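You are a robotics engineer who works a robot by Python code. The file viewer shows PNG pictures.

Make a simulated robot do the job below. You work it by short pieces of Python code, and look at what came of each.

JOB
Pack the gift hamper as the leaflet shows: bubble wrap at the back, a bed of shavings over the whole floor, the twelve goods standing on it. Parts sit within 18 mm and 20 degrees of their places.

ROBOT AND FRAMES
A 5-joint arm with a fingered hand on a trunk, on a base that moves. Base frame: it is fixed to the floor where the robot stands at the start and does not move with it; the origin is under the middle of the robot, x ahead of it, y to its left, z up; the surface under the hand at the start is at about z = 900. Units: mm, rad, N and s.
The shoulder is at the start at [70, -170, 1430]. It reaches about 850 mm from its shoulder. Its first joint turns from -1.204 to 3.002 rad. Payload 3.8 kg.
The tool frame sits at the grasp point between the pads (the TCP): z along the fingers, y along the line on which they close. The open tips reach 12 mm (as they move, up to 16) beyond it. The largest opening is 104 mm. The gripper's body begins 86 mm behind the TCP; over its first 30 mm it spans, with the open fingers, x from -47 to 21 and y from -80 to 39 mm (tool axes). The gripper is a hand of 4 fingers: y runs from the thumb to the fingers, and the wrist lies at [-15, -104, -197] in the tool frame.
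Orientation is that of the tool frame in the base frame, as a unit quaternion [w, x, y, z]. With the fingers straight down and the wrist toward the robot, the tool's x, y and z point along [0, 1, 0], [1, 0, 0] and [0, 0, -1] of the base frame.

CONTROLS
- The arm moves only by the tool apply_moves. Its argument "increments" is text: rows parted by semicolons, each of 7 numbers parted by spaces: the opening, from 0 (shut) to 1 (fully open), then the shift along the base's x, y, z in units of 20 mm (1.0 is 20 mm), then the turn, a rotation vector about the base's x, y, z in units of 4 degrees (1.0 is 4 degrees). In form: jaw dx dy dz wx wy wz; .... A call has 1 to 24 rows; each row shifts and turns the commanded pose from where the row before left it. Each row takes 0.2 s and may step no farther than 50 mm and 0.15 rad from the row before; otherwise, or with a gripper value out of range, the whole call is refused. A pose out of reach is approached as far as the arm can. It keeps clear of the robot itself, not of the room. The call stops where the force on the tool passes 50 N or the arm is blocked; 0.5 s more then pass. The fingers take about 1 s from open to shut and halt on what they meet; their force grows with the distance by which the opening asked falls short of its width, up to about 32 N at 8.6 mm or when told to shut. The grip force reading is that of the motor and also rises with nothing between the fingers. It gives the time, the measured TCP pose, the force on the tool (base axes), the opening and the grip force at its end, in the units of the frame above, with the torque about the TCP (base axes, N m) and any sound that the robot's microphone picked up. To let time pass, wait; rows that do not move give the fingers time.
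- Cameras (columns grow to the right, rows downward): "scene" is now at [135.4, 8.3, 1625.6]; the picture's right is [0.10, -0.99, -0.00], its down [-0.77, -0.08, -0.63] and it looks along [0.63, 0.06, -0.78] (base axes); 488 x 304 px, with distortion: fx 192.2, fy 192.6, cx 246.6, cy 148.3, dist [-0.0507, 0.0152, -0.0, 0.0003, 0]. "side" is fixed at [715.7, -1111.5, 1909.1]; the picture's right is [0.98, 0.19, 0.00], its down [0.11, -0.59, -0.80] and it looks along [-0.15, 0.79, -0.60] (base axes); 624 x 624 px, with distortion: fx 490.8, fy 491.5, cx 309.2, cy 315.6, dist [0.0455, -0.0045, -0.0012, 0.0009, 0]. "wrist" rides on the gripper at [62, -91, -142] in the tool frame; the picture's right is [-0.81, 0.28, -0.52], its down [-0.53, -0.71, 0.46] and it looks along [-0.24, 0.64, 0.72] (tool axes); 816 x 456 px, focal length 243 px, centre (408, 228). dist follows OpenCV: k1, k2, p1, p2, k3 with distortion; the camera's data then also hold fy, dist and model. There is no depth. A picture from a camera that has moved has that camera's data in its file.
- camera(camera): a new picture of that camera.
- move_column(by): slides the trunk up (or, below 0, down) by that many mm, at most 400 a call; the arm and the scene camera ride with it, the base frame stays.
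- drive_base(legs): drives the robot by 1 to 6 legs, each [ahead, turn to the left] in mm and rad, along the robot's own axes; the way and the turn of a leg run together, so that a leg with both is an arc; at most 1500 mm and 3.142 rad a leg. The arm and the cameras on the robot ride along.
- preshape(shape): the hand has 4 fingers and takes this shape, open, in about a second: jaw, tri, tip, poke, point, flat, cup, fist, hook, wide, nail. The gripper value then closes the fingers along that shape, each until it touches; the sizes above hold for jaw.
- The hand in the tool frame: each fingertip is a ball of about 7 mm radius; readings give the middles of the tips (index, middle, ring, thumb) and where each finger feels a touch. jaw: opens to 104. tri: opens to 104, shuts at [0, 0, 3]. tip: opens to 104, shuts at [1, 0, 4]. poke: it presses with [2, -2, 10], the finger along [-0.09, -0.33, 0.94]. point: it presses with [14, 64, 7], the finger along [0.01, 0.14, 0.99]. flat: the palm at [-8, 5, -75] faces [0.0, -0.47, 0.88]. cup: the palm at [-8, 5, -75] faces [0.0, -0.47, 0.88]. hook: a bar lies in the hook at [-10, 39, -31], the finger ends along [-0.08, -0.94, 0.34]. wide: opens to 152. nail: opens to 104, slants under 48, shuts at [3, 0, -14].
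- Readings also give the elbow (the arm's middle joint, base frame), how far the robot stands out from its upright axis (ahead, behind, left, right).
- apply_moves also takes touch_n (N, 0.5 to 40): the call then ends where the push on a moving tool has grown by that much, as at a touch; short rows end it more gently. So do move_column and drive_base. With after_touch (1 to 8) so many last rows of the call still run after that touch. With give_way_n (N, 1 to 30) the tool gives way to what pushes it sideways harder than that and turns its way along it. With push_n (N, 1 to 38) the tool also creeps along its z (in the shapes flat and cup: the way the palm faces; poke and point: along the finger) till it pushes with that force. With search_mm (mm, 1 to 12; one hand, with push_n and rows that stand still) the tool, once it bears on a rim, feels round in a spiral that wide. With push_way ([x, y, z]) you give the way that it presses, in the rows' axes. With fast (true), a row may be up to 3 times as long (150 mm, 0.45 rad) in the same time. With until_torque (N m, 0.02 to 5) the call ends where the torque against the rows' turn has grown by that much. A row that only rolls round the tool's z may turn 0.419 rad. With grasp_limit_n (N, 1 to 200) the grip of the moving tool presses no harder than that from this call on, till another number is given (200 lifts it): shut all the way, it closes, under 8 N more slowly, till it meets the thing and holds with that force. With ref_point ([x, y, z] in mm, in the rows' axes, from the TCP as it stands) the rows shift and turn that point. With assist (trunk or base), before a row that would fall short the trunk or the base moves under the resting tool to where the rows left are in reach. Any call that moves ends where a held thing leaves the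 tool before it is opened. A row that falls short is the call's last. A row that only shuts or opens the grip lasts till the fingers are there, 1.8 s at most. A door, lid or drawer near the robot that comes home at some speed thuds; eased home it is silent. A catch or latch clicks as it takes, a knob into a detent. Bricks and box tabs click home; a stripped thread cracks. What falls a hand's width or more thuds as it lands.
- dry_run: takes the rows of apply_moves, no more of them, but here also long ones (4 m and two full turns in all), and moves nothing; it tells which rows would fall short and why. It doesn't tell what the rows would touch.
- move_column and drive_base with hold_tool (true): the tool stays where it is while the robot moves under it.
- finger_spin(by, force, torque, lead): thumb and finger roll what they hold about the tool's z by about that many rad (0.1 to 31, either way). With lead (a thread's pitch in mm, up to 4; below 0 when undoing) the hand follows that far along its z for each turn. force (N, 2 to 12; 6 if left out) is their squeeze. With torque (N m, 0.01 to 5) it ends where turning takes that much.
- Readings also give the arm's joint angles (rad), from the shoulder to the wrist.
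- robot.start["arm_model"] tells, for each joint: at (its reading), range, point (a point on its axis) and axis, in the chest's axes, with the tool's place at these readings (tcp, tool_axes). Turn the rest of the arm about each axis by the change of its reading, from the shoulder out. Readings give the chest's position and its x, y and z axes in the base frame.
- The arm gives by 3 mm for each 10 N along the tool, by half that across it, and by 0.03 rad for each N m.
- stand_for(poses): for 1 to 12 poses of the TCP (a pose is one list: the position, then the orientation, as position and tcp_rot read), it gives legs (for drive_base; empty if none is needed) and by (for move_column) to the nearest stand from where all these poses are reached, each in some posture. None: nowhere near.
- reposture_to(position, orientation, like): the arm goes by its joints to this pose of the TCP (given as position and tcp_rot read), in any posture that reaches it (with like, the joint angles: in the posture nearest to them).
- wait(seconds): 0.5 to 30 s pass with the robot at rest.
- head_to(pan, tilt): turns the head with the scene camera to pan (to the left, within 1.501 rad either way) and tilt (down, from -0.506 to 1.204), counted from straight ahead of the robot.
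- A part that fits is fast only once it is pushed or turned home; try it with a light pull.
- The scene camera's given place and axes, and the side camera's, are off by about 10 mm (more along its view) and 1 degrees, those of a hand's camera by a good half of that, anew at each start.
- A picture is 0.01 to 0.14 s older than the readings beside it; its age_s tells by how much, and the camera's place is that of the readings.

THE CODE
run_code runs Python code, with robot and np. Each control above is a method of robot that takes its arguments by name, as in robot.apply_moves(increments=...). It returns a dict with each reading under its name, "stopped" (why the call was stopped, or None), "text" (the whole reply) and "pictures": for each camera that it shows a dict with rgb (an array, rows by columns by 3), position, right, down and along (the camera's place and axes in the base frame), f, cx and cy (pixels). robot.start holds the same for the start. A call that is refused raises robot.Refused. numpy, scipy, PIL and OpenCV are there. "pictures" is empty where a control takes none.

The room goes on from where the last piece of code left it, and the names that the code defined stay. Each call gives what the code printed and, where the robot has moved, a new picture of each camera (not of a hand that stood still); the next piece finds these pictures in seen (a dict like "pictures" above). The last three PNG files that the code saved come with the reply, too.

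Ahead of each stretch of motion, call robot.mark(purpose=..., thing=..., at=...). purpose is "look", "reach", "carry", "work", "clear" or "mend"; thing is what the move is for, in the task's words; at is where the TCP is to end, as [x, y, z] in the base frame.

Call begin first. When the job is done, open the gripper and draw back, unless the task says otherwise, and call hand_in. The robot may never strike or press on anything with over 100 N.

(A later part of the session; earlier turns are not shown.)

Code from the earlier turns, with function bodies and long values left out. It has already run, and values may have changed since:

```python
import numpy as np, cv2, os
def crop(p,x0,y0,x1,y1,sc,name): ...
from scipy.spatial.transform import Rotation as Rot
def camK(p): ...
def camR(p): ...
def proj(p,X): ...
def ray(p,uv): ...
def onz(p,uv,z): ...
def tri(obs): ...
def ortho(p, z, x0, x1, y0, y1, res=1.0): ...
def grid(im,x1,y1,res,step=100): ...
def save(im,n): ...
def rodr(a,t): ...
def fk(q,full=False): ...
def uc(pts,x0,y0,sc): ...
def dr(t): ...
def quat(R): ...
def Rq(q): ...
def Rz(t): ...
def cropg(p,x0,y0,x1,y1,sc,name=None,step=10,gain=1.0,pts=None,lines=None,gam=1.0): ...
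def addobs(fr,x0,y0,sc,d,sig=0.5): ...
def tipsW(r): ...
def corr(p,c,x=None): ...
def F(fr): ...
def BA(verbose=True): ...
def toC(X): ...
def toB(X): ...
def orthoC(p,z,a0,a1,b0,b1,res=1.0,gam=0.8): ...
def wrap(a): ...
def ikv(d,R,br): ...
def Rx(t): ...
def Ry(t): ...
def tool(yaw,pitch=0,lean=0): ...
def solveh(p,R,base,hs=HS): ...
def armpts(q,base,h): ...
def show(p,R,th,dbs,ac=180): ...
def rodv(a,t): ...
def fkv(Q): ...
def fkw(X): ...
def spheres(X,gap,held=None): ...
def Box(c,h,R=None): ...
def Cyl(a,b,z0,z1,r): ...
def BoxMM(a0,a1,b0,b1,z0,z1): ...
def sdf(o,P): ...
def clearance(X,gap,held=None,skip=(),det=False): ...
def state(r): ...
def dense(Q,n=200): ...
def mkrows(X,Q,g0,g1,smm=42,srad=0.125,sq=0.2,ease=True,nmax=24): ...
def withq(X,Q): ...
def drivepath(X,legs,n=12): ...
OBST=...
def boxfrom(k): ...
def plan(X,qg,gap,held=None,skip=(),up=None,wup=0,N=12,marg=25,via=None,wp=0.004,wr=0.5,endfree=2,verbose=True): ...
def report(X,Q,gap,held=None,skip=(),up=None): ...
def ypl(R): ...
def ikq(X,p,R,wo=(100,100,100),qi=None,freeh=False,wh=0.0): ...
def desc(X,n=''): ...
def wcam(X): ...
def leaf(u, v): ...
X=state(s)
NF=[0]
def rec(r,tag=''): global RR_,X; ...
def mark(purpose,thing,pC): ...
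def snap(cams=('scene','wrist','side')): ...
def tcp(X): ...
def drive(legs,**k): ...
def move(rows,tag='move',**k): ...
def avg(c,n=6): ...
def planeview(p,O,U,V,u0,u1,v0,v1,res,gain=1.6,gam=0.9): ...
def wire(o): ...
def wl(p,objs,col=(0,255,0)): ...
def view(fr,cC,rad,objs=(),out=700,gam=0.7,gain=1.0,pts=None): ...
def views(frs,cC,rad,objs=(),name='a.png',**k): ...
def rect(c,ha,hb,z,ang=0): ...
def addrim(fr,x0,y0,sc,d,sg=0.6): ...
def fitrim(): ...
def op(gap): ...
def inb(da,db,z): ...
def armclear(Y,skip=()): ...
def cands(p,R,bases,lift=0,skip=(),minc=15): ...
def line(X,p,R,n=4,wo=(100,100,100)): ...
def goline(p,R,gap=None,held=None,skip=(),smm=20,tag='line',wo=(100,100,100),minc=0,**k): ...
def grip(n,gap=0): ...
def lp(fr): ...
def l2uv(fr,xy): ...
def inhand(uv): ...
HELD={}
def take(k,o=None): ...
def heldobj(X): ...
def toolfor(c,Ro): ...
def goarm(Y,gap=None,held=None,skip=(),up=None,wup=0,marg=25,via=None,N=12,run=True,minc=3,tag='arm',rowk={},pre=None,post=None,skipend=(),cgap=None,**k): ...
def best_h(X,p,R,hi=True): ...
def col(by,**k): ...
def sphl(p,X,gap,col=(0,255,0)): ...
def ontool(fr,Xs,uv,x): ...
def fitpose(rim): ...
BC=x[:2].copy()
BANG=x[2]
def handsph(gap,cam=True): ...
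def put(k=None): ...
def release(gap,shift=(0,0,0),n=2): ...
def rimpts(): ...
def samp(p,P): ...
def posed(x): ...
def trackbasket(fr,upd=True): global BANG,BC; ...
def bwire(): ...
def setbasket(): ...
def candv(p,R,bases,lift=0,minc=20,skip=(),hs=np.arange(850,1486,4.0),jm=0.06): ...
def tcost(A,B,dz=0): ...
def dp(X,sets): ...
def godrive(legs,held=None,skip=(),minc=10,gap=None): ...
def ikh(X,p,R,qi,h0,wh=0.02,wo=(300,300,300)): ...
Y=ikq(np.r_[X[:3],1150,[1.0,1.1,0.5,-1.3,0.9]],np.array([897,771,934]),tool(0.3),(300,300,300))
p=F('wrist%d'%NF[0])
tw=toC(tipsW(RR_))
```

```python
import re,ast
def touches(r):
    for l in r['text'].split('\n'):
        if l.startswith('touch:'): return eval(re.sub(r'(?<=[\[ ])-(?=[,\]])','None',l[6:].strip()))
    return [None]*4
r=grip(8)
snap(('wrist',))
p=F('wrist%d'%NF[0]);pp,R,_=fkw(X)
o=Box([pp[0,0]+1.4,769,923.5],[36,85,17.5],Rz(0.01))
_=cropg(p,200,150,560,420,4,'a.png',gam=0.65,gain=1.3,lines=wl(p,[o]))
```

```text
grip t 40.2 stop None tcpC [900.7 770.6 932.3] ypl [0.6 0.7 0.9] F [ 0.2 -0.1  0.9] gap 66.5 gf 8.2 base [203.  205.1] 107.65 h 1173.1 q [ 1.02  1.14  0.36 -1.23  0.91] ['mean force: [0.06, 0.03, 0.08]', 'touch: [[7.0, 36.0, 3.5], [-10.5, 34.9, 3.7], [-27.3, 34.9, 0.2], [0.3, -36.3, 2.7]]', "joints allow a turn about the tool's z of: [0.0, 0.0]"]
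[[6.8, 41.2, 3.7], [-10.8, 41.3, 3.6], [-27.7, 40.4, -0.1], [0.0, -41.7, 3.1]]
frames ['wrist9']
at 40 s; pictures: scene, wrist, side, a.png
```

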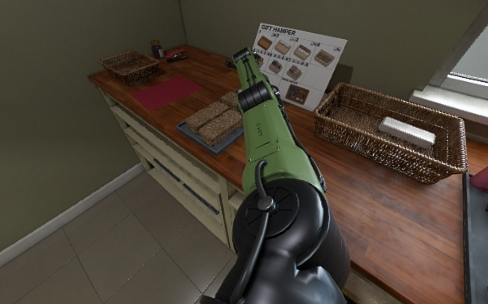

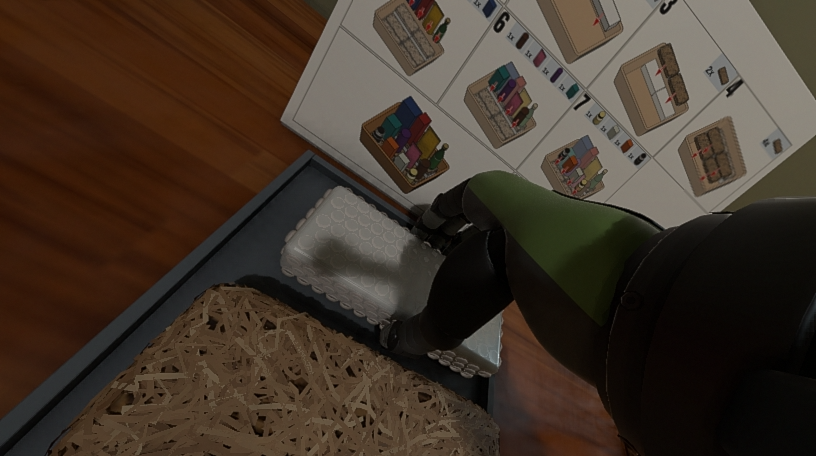

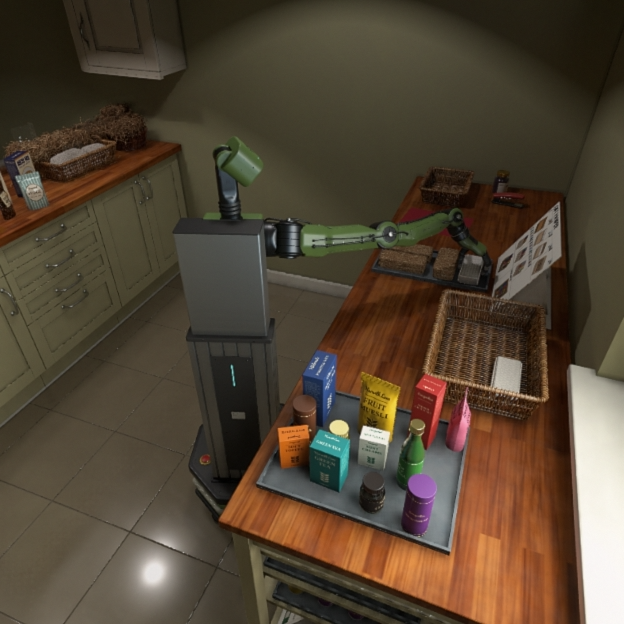

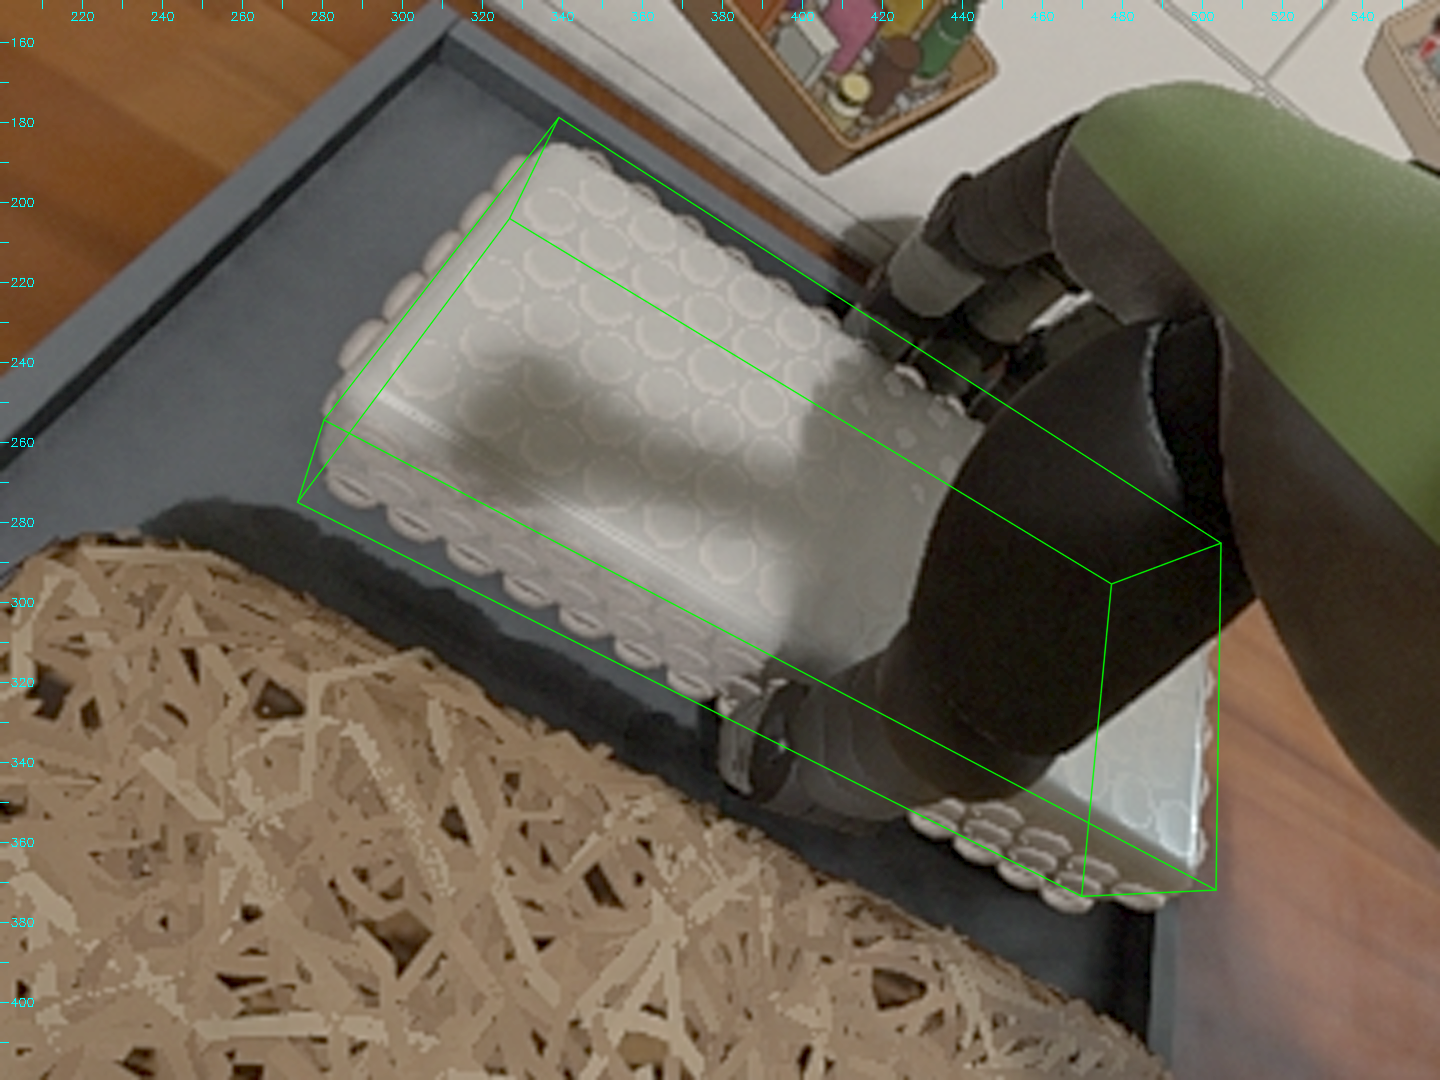

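```python
take('bw2',Box([pp[0,0]-0.4,770.5,923.5],[36,85,17.5],Rz(0.01)))
def placeconf(p,R,qi,hs,clmin=25,skip=()):
    """among trunk heights, the solution with the least turn error and enough arm clearance"""
    out=[]
    for h in hs:
        Y=ikq(np.r_[X[:3],h,qi],p,R,(300,300,300));pp,RR,_=fkw(Y);e=np.degrees(Rot.from_matrix(RR[0]@R.T).magnitude())+np.linalg.norm(pp[0]-p)
        c=armclear(Y,skip)[0];out.append((e+max(0,clmin-c)*0.15+max(0,0.36-Y[6])*15,e,c,Y))
    out.sort(key=lambda t:t[0]);_,e,c,Y=out[0];desc(Y,'err %.1f armclear %.0f'%(e,c));return Y
p,R=toolfor(inb(63.5,88.5,905.5+17.5),Rz(BANG));print(p,ypl(R))
Yp=placeconf(p,R,[1.54,1.78,0.45,-1.43,0.06],range(960,1100,8),clmin=30);print(clearance(Yp,67,HELD['S'],det=True))
Yh=Yp.copy();Yh[3]=X[3]
pre=line(X,tcp(X)+[0,-3,45],tool(0,0),n=2)[1:]
mark('carry','bubble wrap',p)
goarm(Yh,held=HELD['S'],up=HELD['up'],wup=0.7,pre=pre,marg=35)
o=heldobj(X);print(Rz(-BANG)[:2,:2]@(o['c'][:2]-BC),np.degrees(Rot.from_matrix(o['R']).as_rotvec()))
snap();p_=F('wrist%d'%NF[0])
_=cropg(p_,100,60,600,456,3,'a.png',gam=0.65,gain=1.2,lines=wl(p_,bwire())+wl(p_,[OBST['bw1'],o],(255,0,0)))
```

```text
held bw2 [-0.2 -0.5  8.8] 18
[1048.676  353.68   931.8  ] [0.722 0.687 0.93 ]
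err 0.3 armclear 20 base [203. 205.] 107.7 h 984.0 q [ 1.58  1.86  0.52 -1.44  0.01] tcp [1048.7  353.7  931.8] ypl [0.8 0.4 1. ] elbow [ 683.  330. 1013.]
[('basket#F', (1, 0, 'hand6')), ('bw1', (4, 0, 'held')), ('counter', (6, 0, 'held')), ('basket#L', (13, 0, 'held')), ('basket#n', (20, 0, 'arm'))]
 path len 533.0 straight 481.0 z 932.0 1133.0 tilt 1.4 [('sC', (5, 0, 'hand16')), ('counter', (7, 0, 'held')), ('leaflet', (34, 43, 'hand1')), ('basket#l', (80, 31, 'held')), ('basket#L', (89, 32, 'held'))]
 rows 15 every row is in reach mid clearance 21.8
arm t 43.5 stop None tcpC [1046.2  352.  1123.5] ypl [1.  0.7 0.9] F [ 0.6 -0.1  0.2] gap 66.5 gf 7.6 base [202.3 204.2] 107.66 h 1168.2 q [ 1.58  1.86  0.55 -1.46  0.  ] ['touch: [[7.3, 36.1, 3.9], [-11.3, 35.0, 3.5], [-26.3, 35.0, 0.6], [0.2, -35.8, 3.4]]', "joints allow a turn about the tool's z of: [0.349, 0.0]"]
[61.039 86.881] [-0.03  -0.127  0.95 ]
frames ['scene10', 'wrist10', 'side10']
at 44 s; pictures: scene, wrist, side, a.png
```

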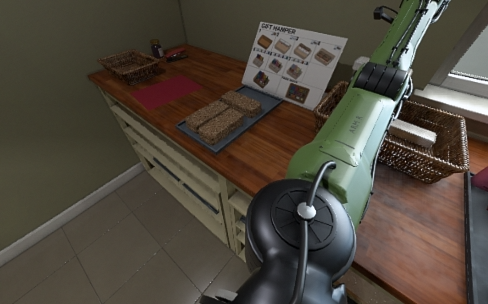

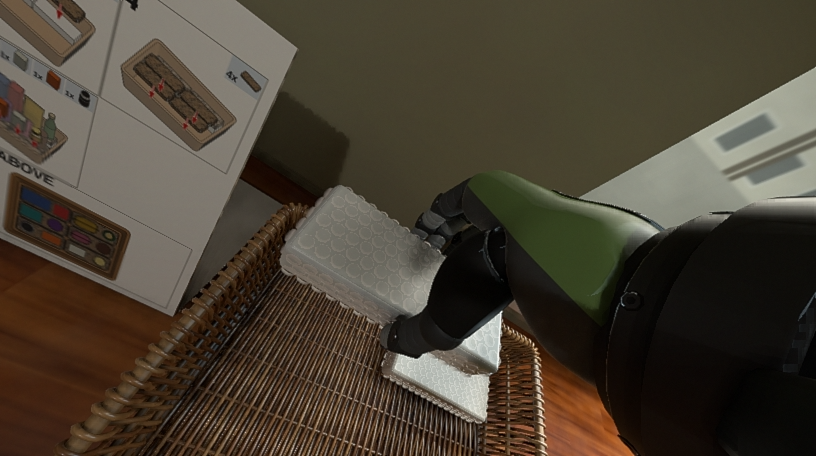

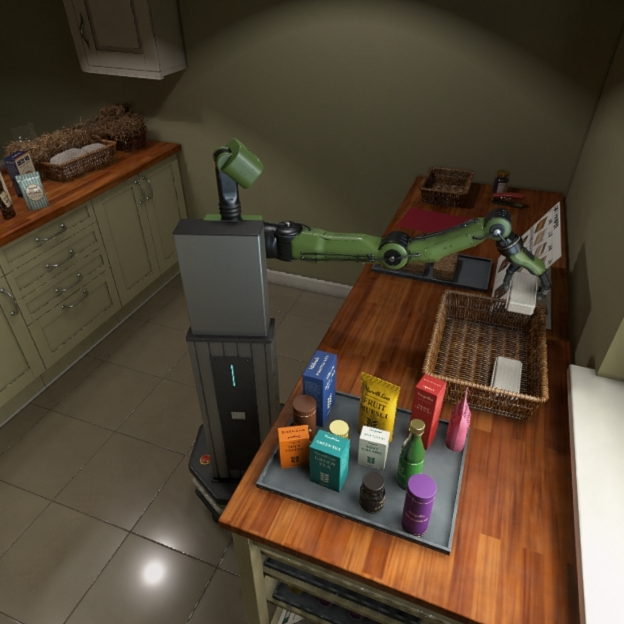

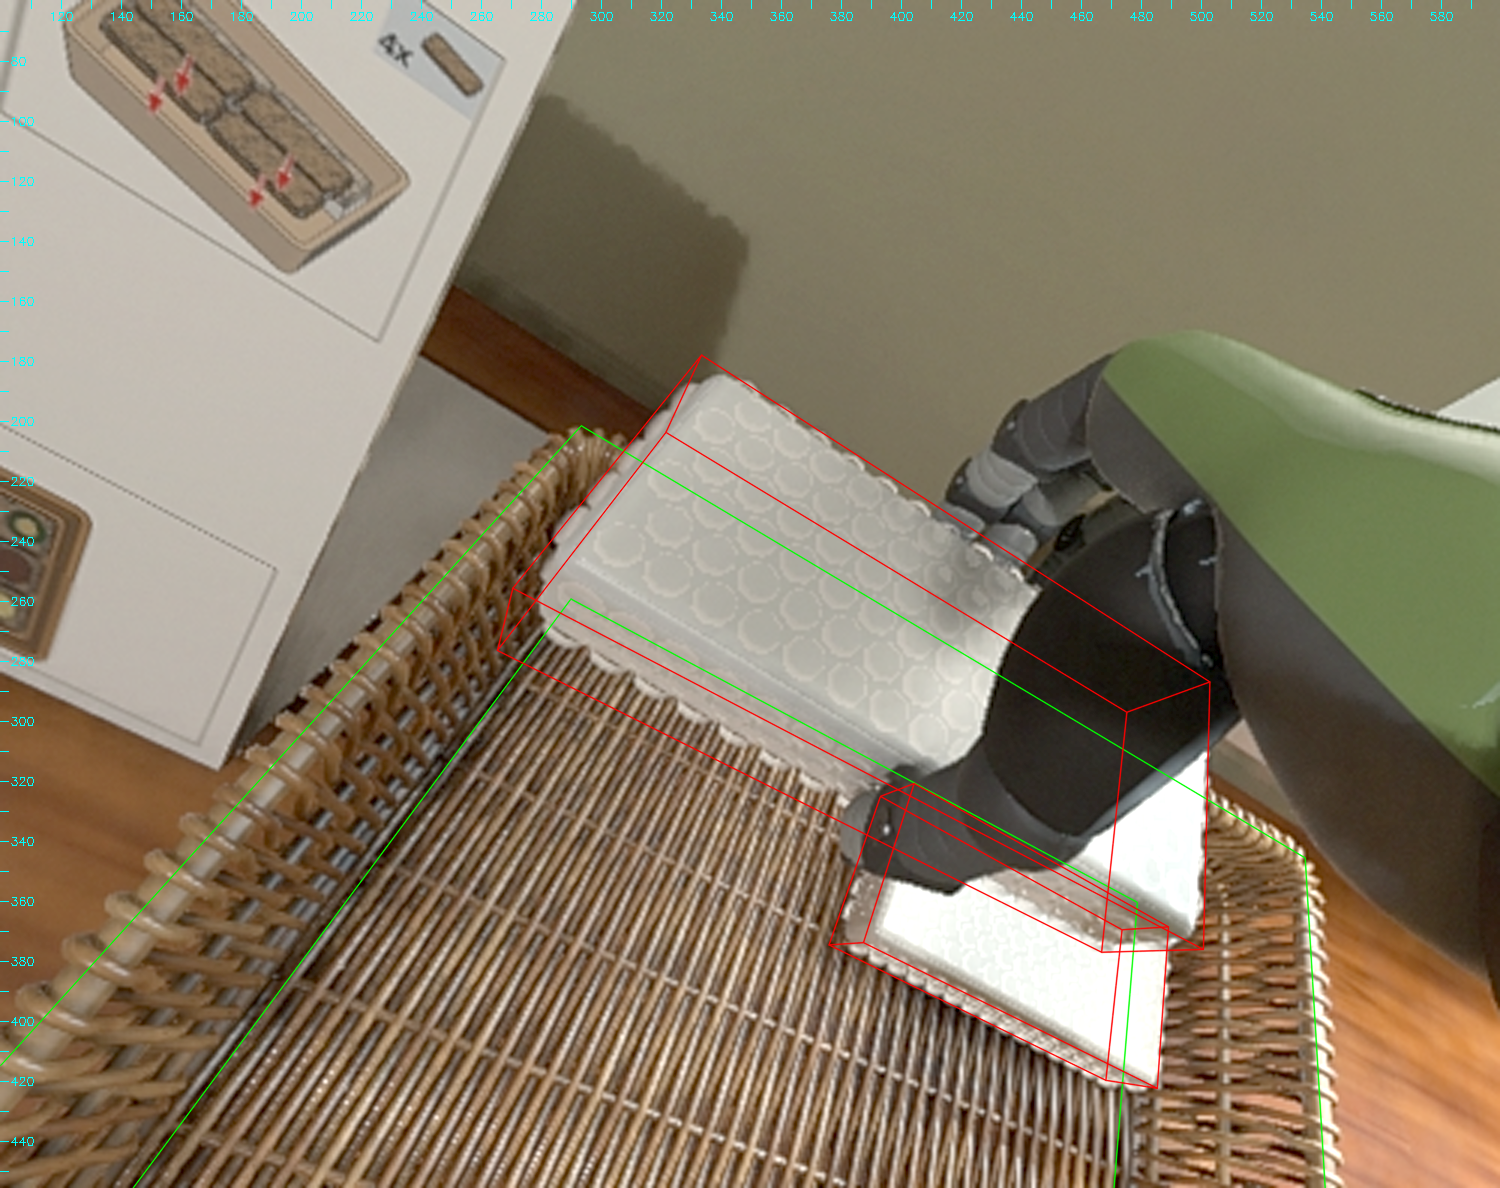

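```python
Y=X.copy();Y[3]+=932-tcp(X)[2];print(clearance(Y,67,HELD['S'],det=True))
col(972-tcp(X)[2])
r=col(930-tcp(X)[2],touch_n=2.5)
if tcp(X)[2]<936:
    mark('clear','bubble wrap',tcp(X)+[-2,0,130])
    put();release(78,(-2,0,0));col(135)
snap();trackbasket('side%d'%NF[0])
```

```text
[('bw1', (3, 0, 'held')), ('basket#F', (4, 0, 'hand6')), ('counter', (7, 0, 'held')), ('basket#L', (15, 0, 'held')), ('basket#n', (18, 0, 'arm'))]
col t 45.8 stop None tcpC [1048.3  353.4  973.1] ypl [1.1 0.2 1. ] F [ 0.4 -1.1  1.1] gap 67.2 gf 8.4 base [204.  205.5] 107.66 h 1021.8 q [ 1.58  1.86  0.54 -1.45  0.  ] ['touch: [[5.9, 35.6, 3.9], [-11.6, 34.6, 4.0], [-27.0, 33.5, -0.1], [-0.8, -37.5, 2.8]]']
col t 47.8 stop the force on the tool changed by as much as was asked; the commanded pose is now the measured one tcpC [1048.   352.1  956. ] ypl [1.1 0.3 0.9] F [-0.4 -0.5 -0.2] gap 66.9 gf 8.2 base [203.7 204.3] 107.65 h 1004.3 q [ 1.58  1.86  0.54 -1.45  0.  ] ['touch: [[6.7, 36.5, 3.9], [-11.8, 35.0, 4.4], [-27.7, 34.3, -0.2], [0.2, -36.4, 3.1]]', 'stopped: the force on the tool changed by as much as was asked; the commanded pose is now the measured one']
frames ['scene11', 'wrist11', 'side11']
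basket side11 [985.6 264.4] 0.63 cost 32.2
at 48 s; pictures: scene, wrist, side
```

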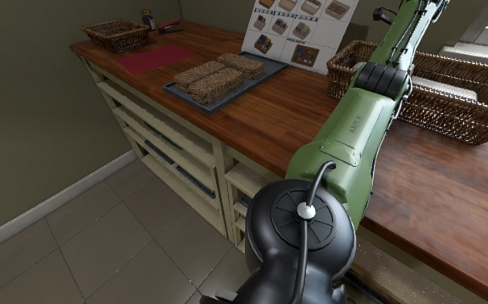

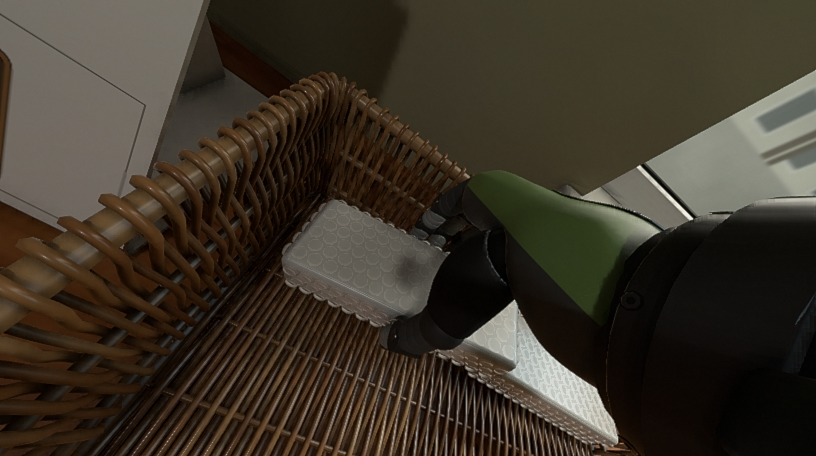

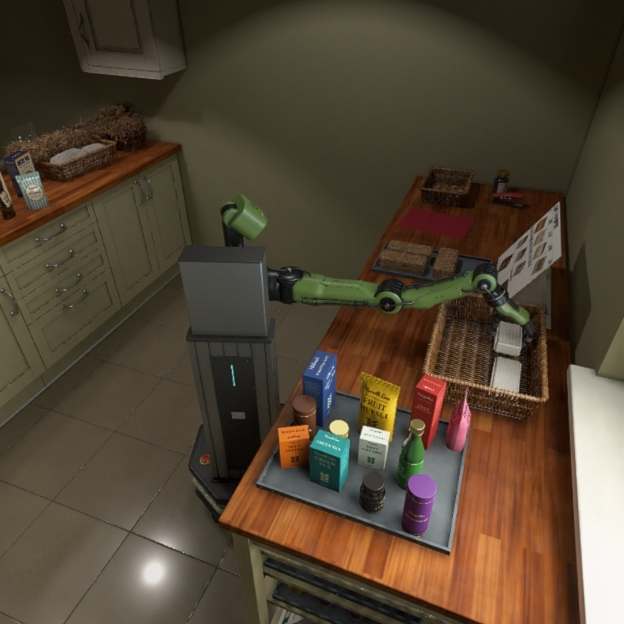

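```python
p_=F('wrist11');o=heldobj(X)
_=cropg(p_,260,170,640,456,4,'a.png',gam=0.65,gain=1.2,lines=wl(p_,[OBST['bw1']],(0,255,0))+wl(p_,[o],(255,0,0)))
save(view('side11',[1050,280,940],130,[OBST['bw1'],o],out=900),'b.png')
```

```text
side11 crop 464 311 10
at 48 s; pictures: a.png, b.png
```

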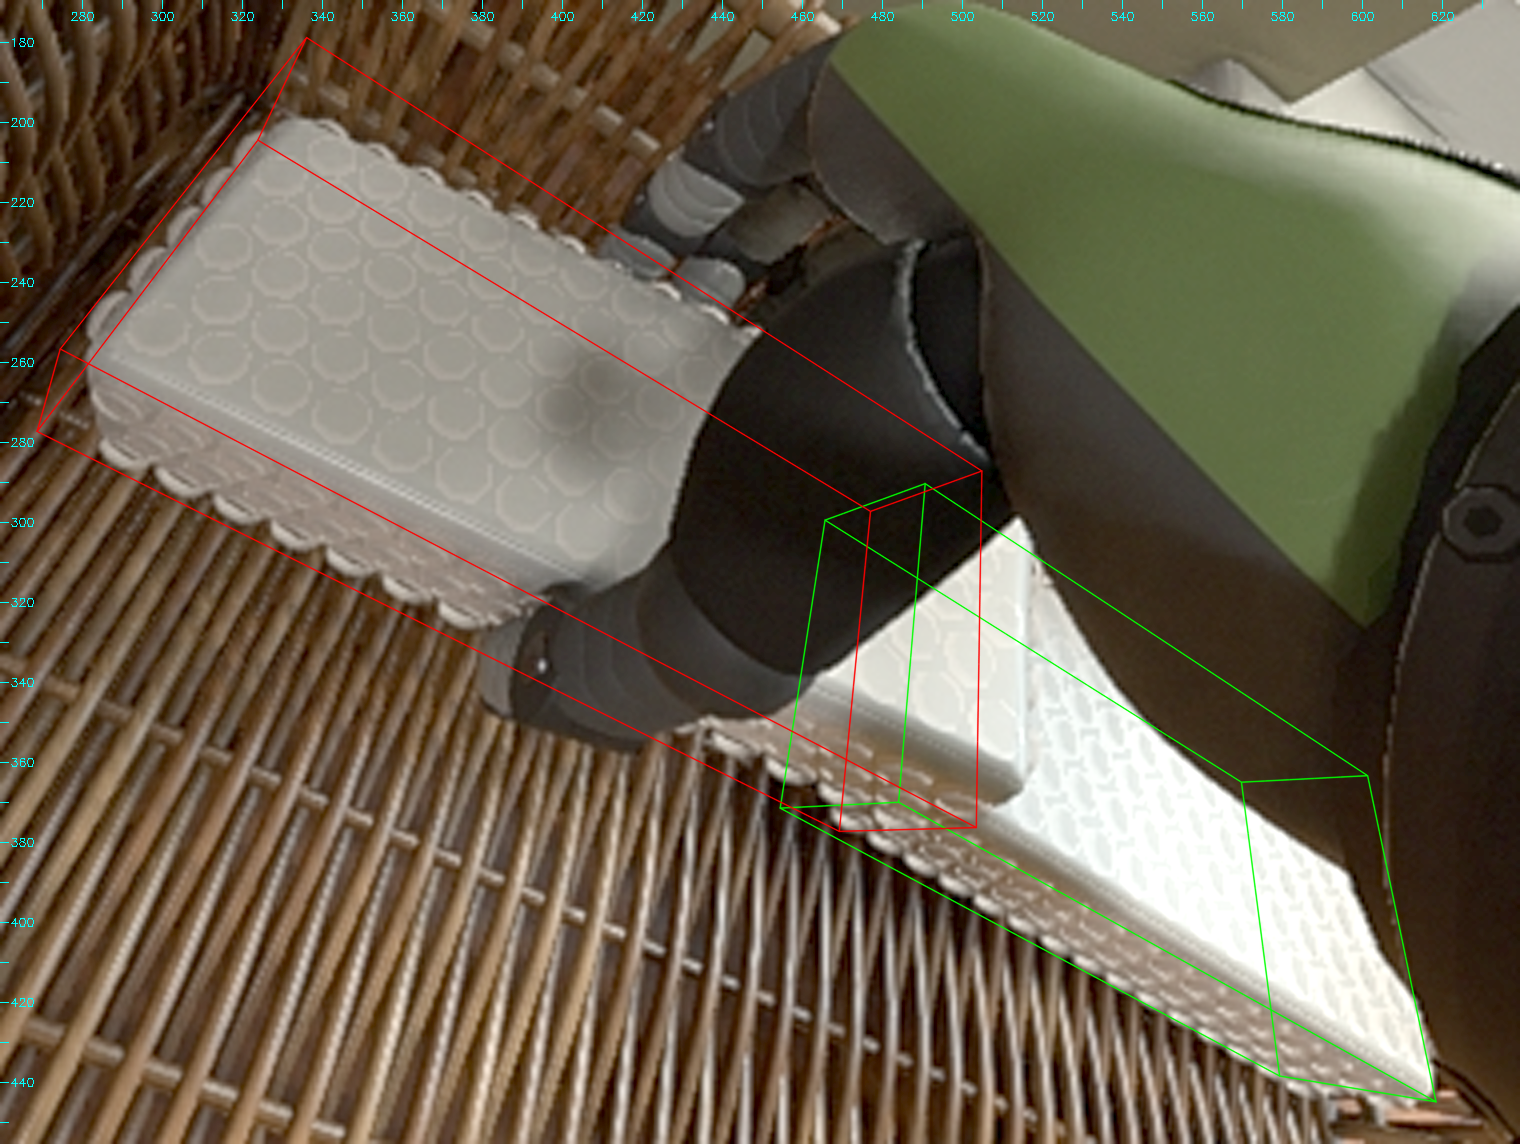

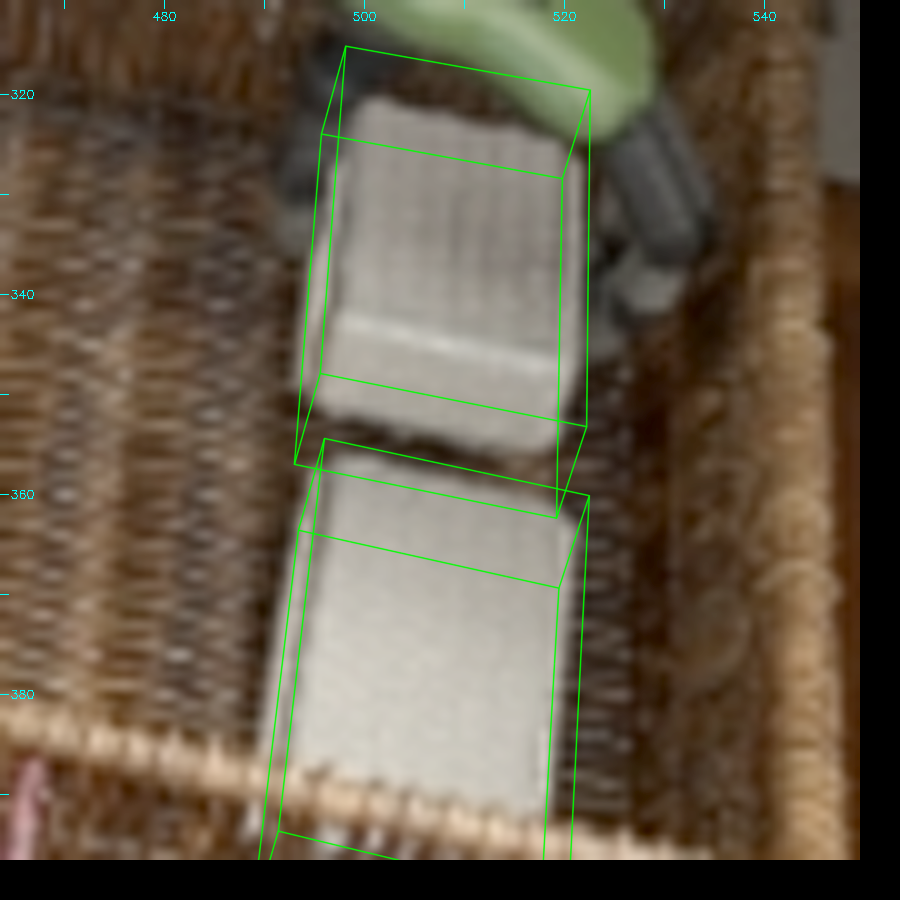

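```python
mark('mend','bubble wrap',tcp(X)+[0,7,-24])
R_=fkw(X)[1][0]
goline(tcp(X)+[0.5,7,0.5],R_,wo=(300,300,300),minc=-5)
r=col(932-tcp(X)[2],touch_n=6)
snap()
p_=F('wrist%d'%NF[0]);o=heldobj(X)
_=cropg(p_,260,170,640,456,4,'a.png',gam=0.65,gain=1.2,lines=wl(p_,[OBST['bw1']],(0,255,0))+wl(p_,[o],(255,0,0)))
```

```text
aim base [204. 204.] 107.7 h 1004.0 q [ 1.57  1.85  0.53 -1.45  0.02] tcp [1048.5  359.1  956.5] ypl [1.  0.6 0.8] elbow [ 683.  332. 1034.]
 path len 7.0 straight 7.0 z 956.0 956.0 tilt None [('basket#F', (6, 59, 'hand6')), ('basket#f', (11, 59, 'hand7')), ('basket#n', (38, 0, 'arm')), ('counter', (46, 0, 'hand5')), ('basket#N', (47, 0, 'arm'))]
line t 48.7 stop None tcpC [1048.5  360.7  956.8] ypl [1.1 0.4 1. ] F [-0.3  0.6  1. ] gap 66.9 gf 7.7 base [204.1 204.9] 107.66 h 1005.2 q [ 1.58  1.85  0.53 -1.45  0.02] ['touch: [[7.1, 36.4, 3.5], [-10.5, 34.4, 4.0], [-27.5, 34.3, 0.2], [-1.1, -35.8, 2.7]]', "joints allow a turn about the tool's z of: [0.0, 0.0]"]
col t 51.1 stop the force on the tool changed by as much as was asked; the commanded pose is now the measured one tcpC [1047.6  360.9  935.4] ypl [1.1 0.6 0.9] F [1.1 1.2 2.4] gap 67.5 gf 7.9 base [202.4 205.1] 107.66 h 985.9 q [ 1.58  1.85  0.53 -1.44  0.02] ['touch: [[7.1, 36.5, 3.6], [-10.5, 35.4, 3.9], [-26.8, 33.8, 0.3], [-0.2, -36.3, 2.0]]', 'stopped: the force on the tool changed by as much as was asked; the commanded pose is now the measured one']
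frames ['scene12', 'wrist12', 'side12']
at 51 s; pictures: scene, wrist, side, a.png
```

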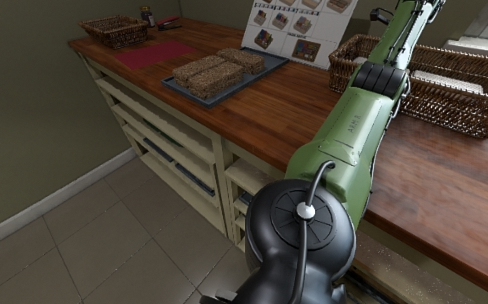

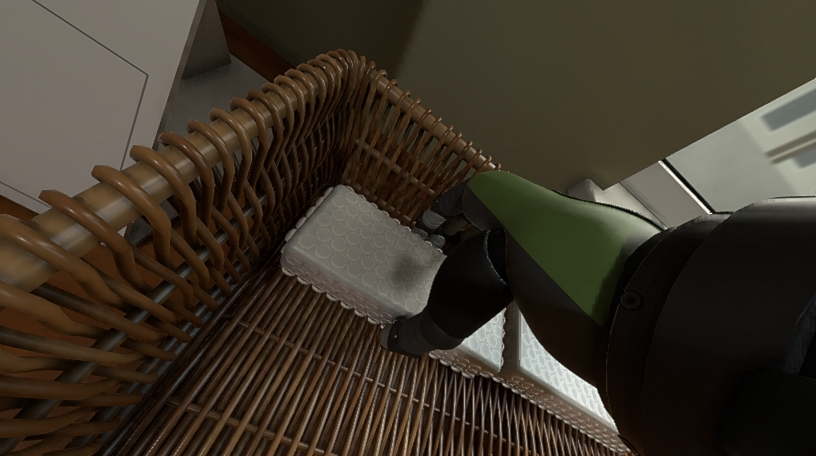

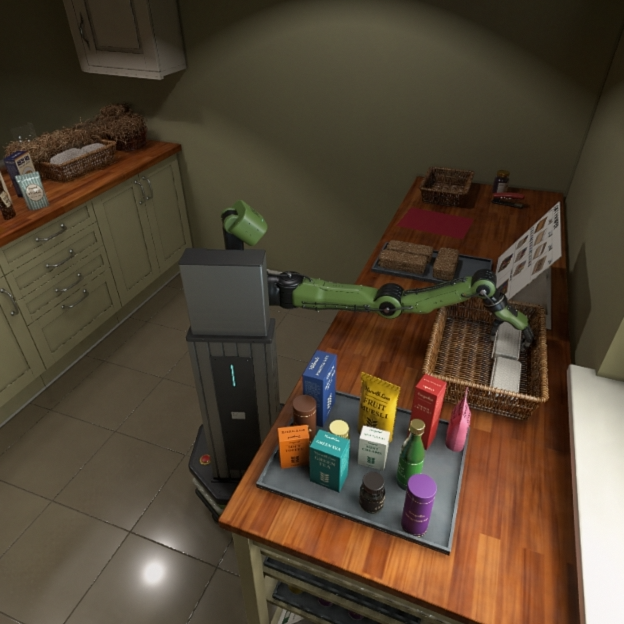

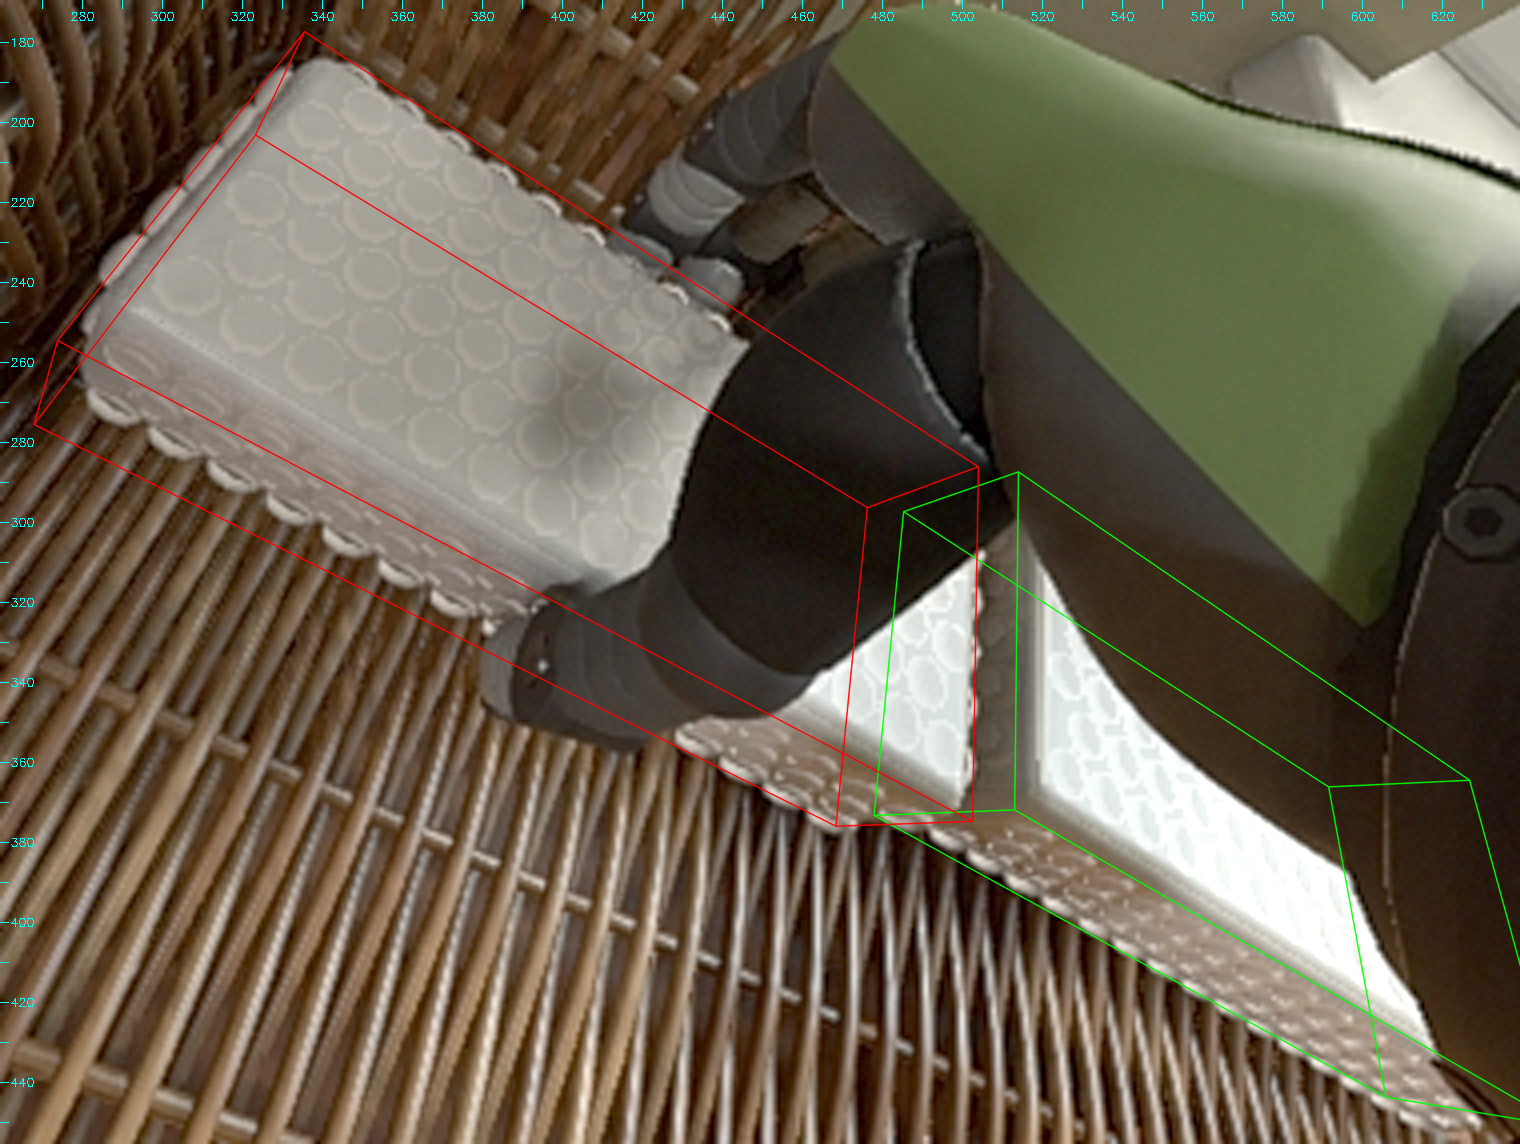

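```python
mark('carry','bubble wrap',tcp(X)+[0,-5,0])
d=toB([0.5,-5,0])/20
move(['0 %.4f %.4f 0 0 0 0'%(d[0],d[1])],'slide')
mark('clear','bubble wrap',tcp(X)+[-2,0,130])
put();release(78,(-2.5,0,0));col(135)
ZF=908.5
for k in ('bw1','bw2'): OBST[k]['c'][2]=ZF+17.5;OBST[k]['h']=np.array([36,86,17.5])
snap();trackbasket('side%d'%NF[0])
p_=F('wrist%d'%NF[0]);_=cropg(p_,160,100,640,456,3,'a.png',gam=0.65,gain=1.1,lines=wl(p_,bwire())+wl(p_,[OBST['bw1'],OBST['bw2']],(255,0,0)))
save(np.hstack([grid(orthoC(F(f),z,740,900,660,900,0.35,gam=0.55),900,900,0.35,20) for f,z in (('wrist8',947),('wrist9',947))]),'b.png')
save(view('scene12',[740,780,930],200,[OBST[k] for k in ('sA','sB','sC')],out=1000),'c.png')
```

```text
slide t 51.8 stop None tcpC [1047.7  353.9  935.4] ypl [1.1 0.5 0.9] F [0.4 0.7 2.2] gap 67.5 gf 8.2 base [202.6 203. ] 107.67 h 985.5 q [ 1.58  1.86  0.53 -1.44  0.01] ['touch: [[6.4, 35.5, 3.8], [-11.2, 35.3, 3.9], [-26.2, 34.1, 0.1], [-0.5, -35.8, 3.2]]', "joints allow a turn about the tool's z of: [0.0, 0.0]"]
put bw2 [1047.3  353.9  926.6] rel [62.6 88.7] 0.4
open t 52.6 stop None tcpC [1047.3  353.5  934.9] ypl [1.  0.3 0.9] F [ 0.2  0.1 -0.8] gap 76.5 gf 0.1 base [202.9 204.1] 107.65 h 984.8 q [ 1.58  1.86  0.53 -1.45  0.01] ["joints allow a turn about the tool's z of: [0.0, 0.0]"]
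col t 54.6 stop None tcpC [1047.4  355.8 1067.9] ypl [1.  0.6 0.9] F [-0.9  0.1  0.2] gap 77.9 gf 0.1 base [203.7 206.4] 107.66 h 1115.2 q [ 1.58  1.86  0.54 -1.46  0.01] []
frames ['scene13', 'wrist13', 'side13']
basket side13 [986.  264.4] 0.58 cost 26.5
scene12 crop 168 6 8
at 55 s; pictures: scene, wrist, side, a.png, b.png, c.png
```

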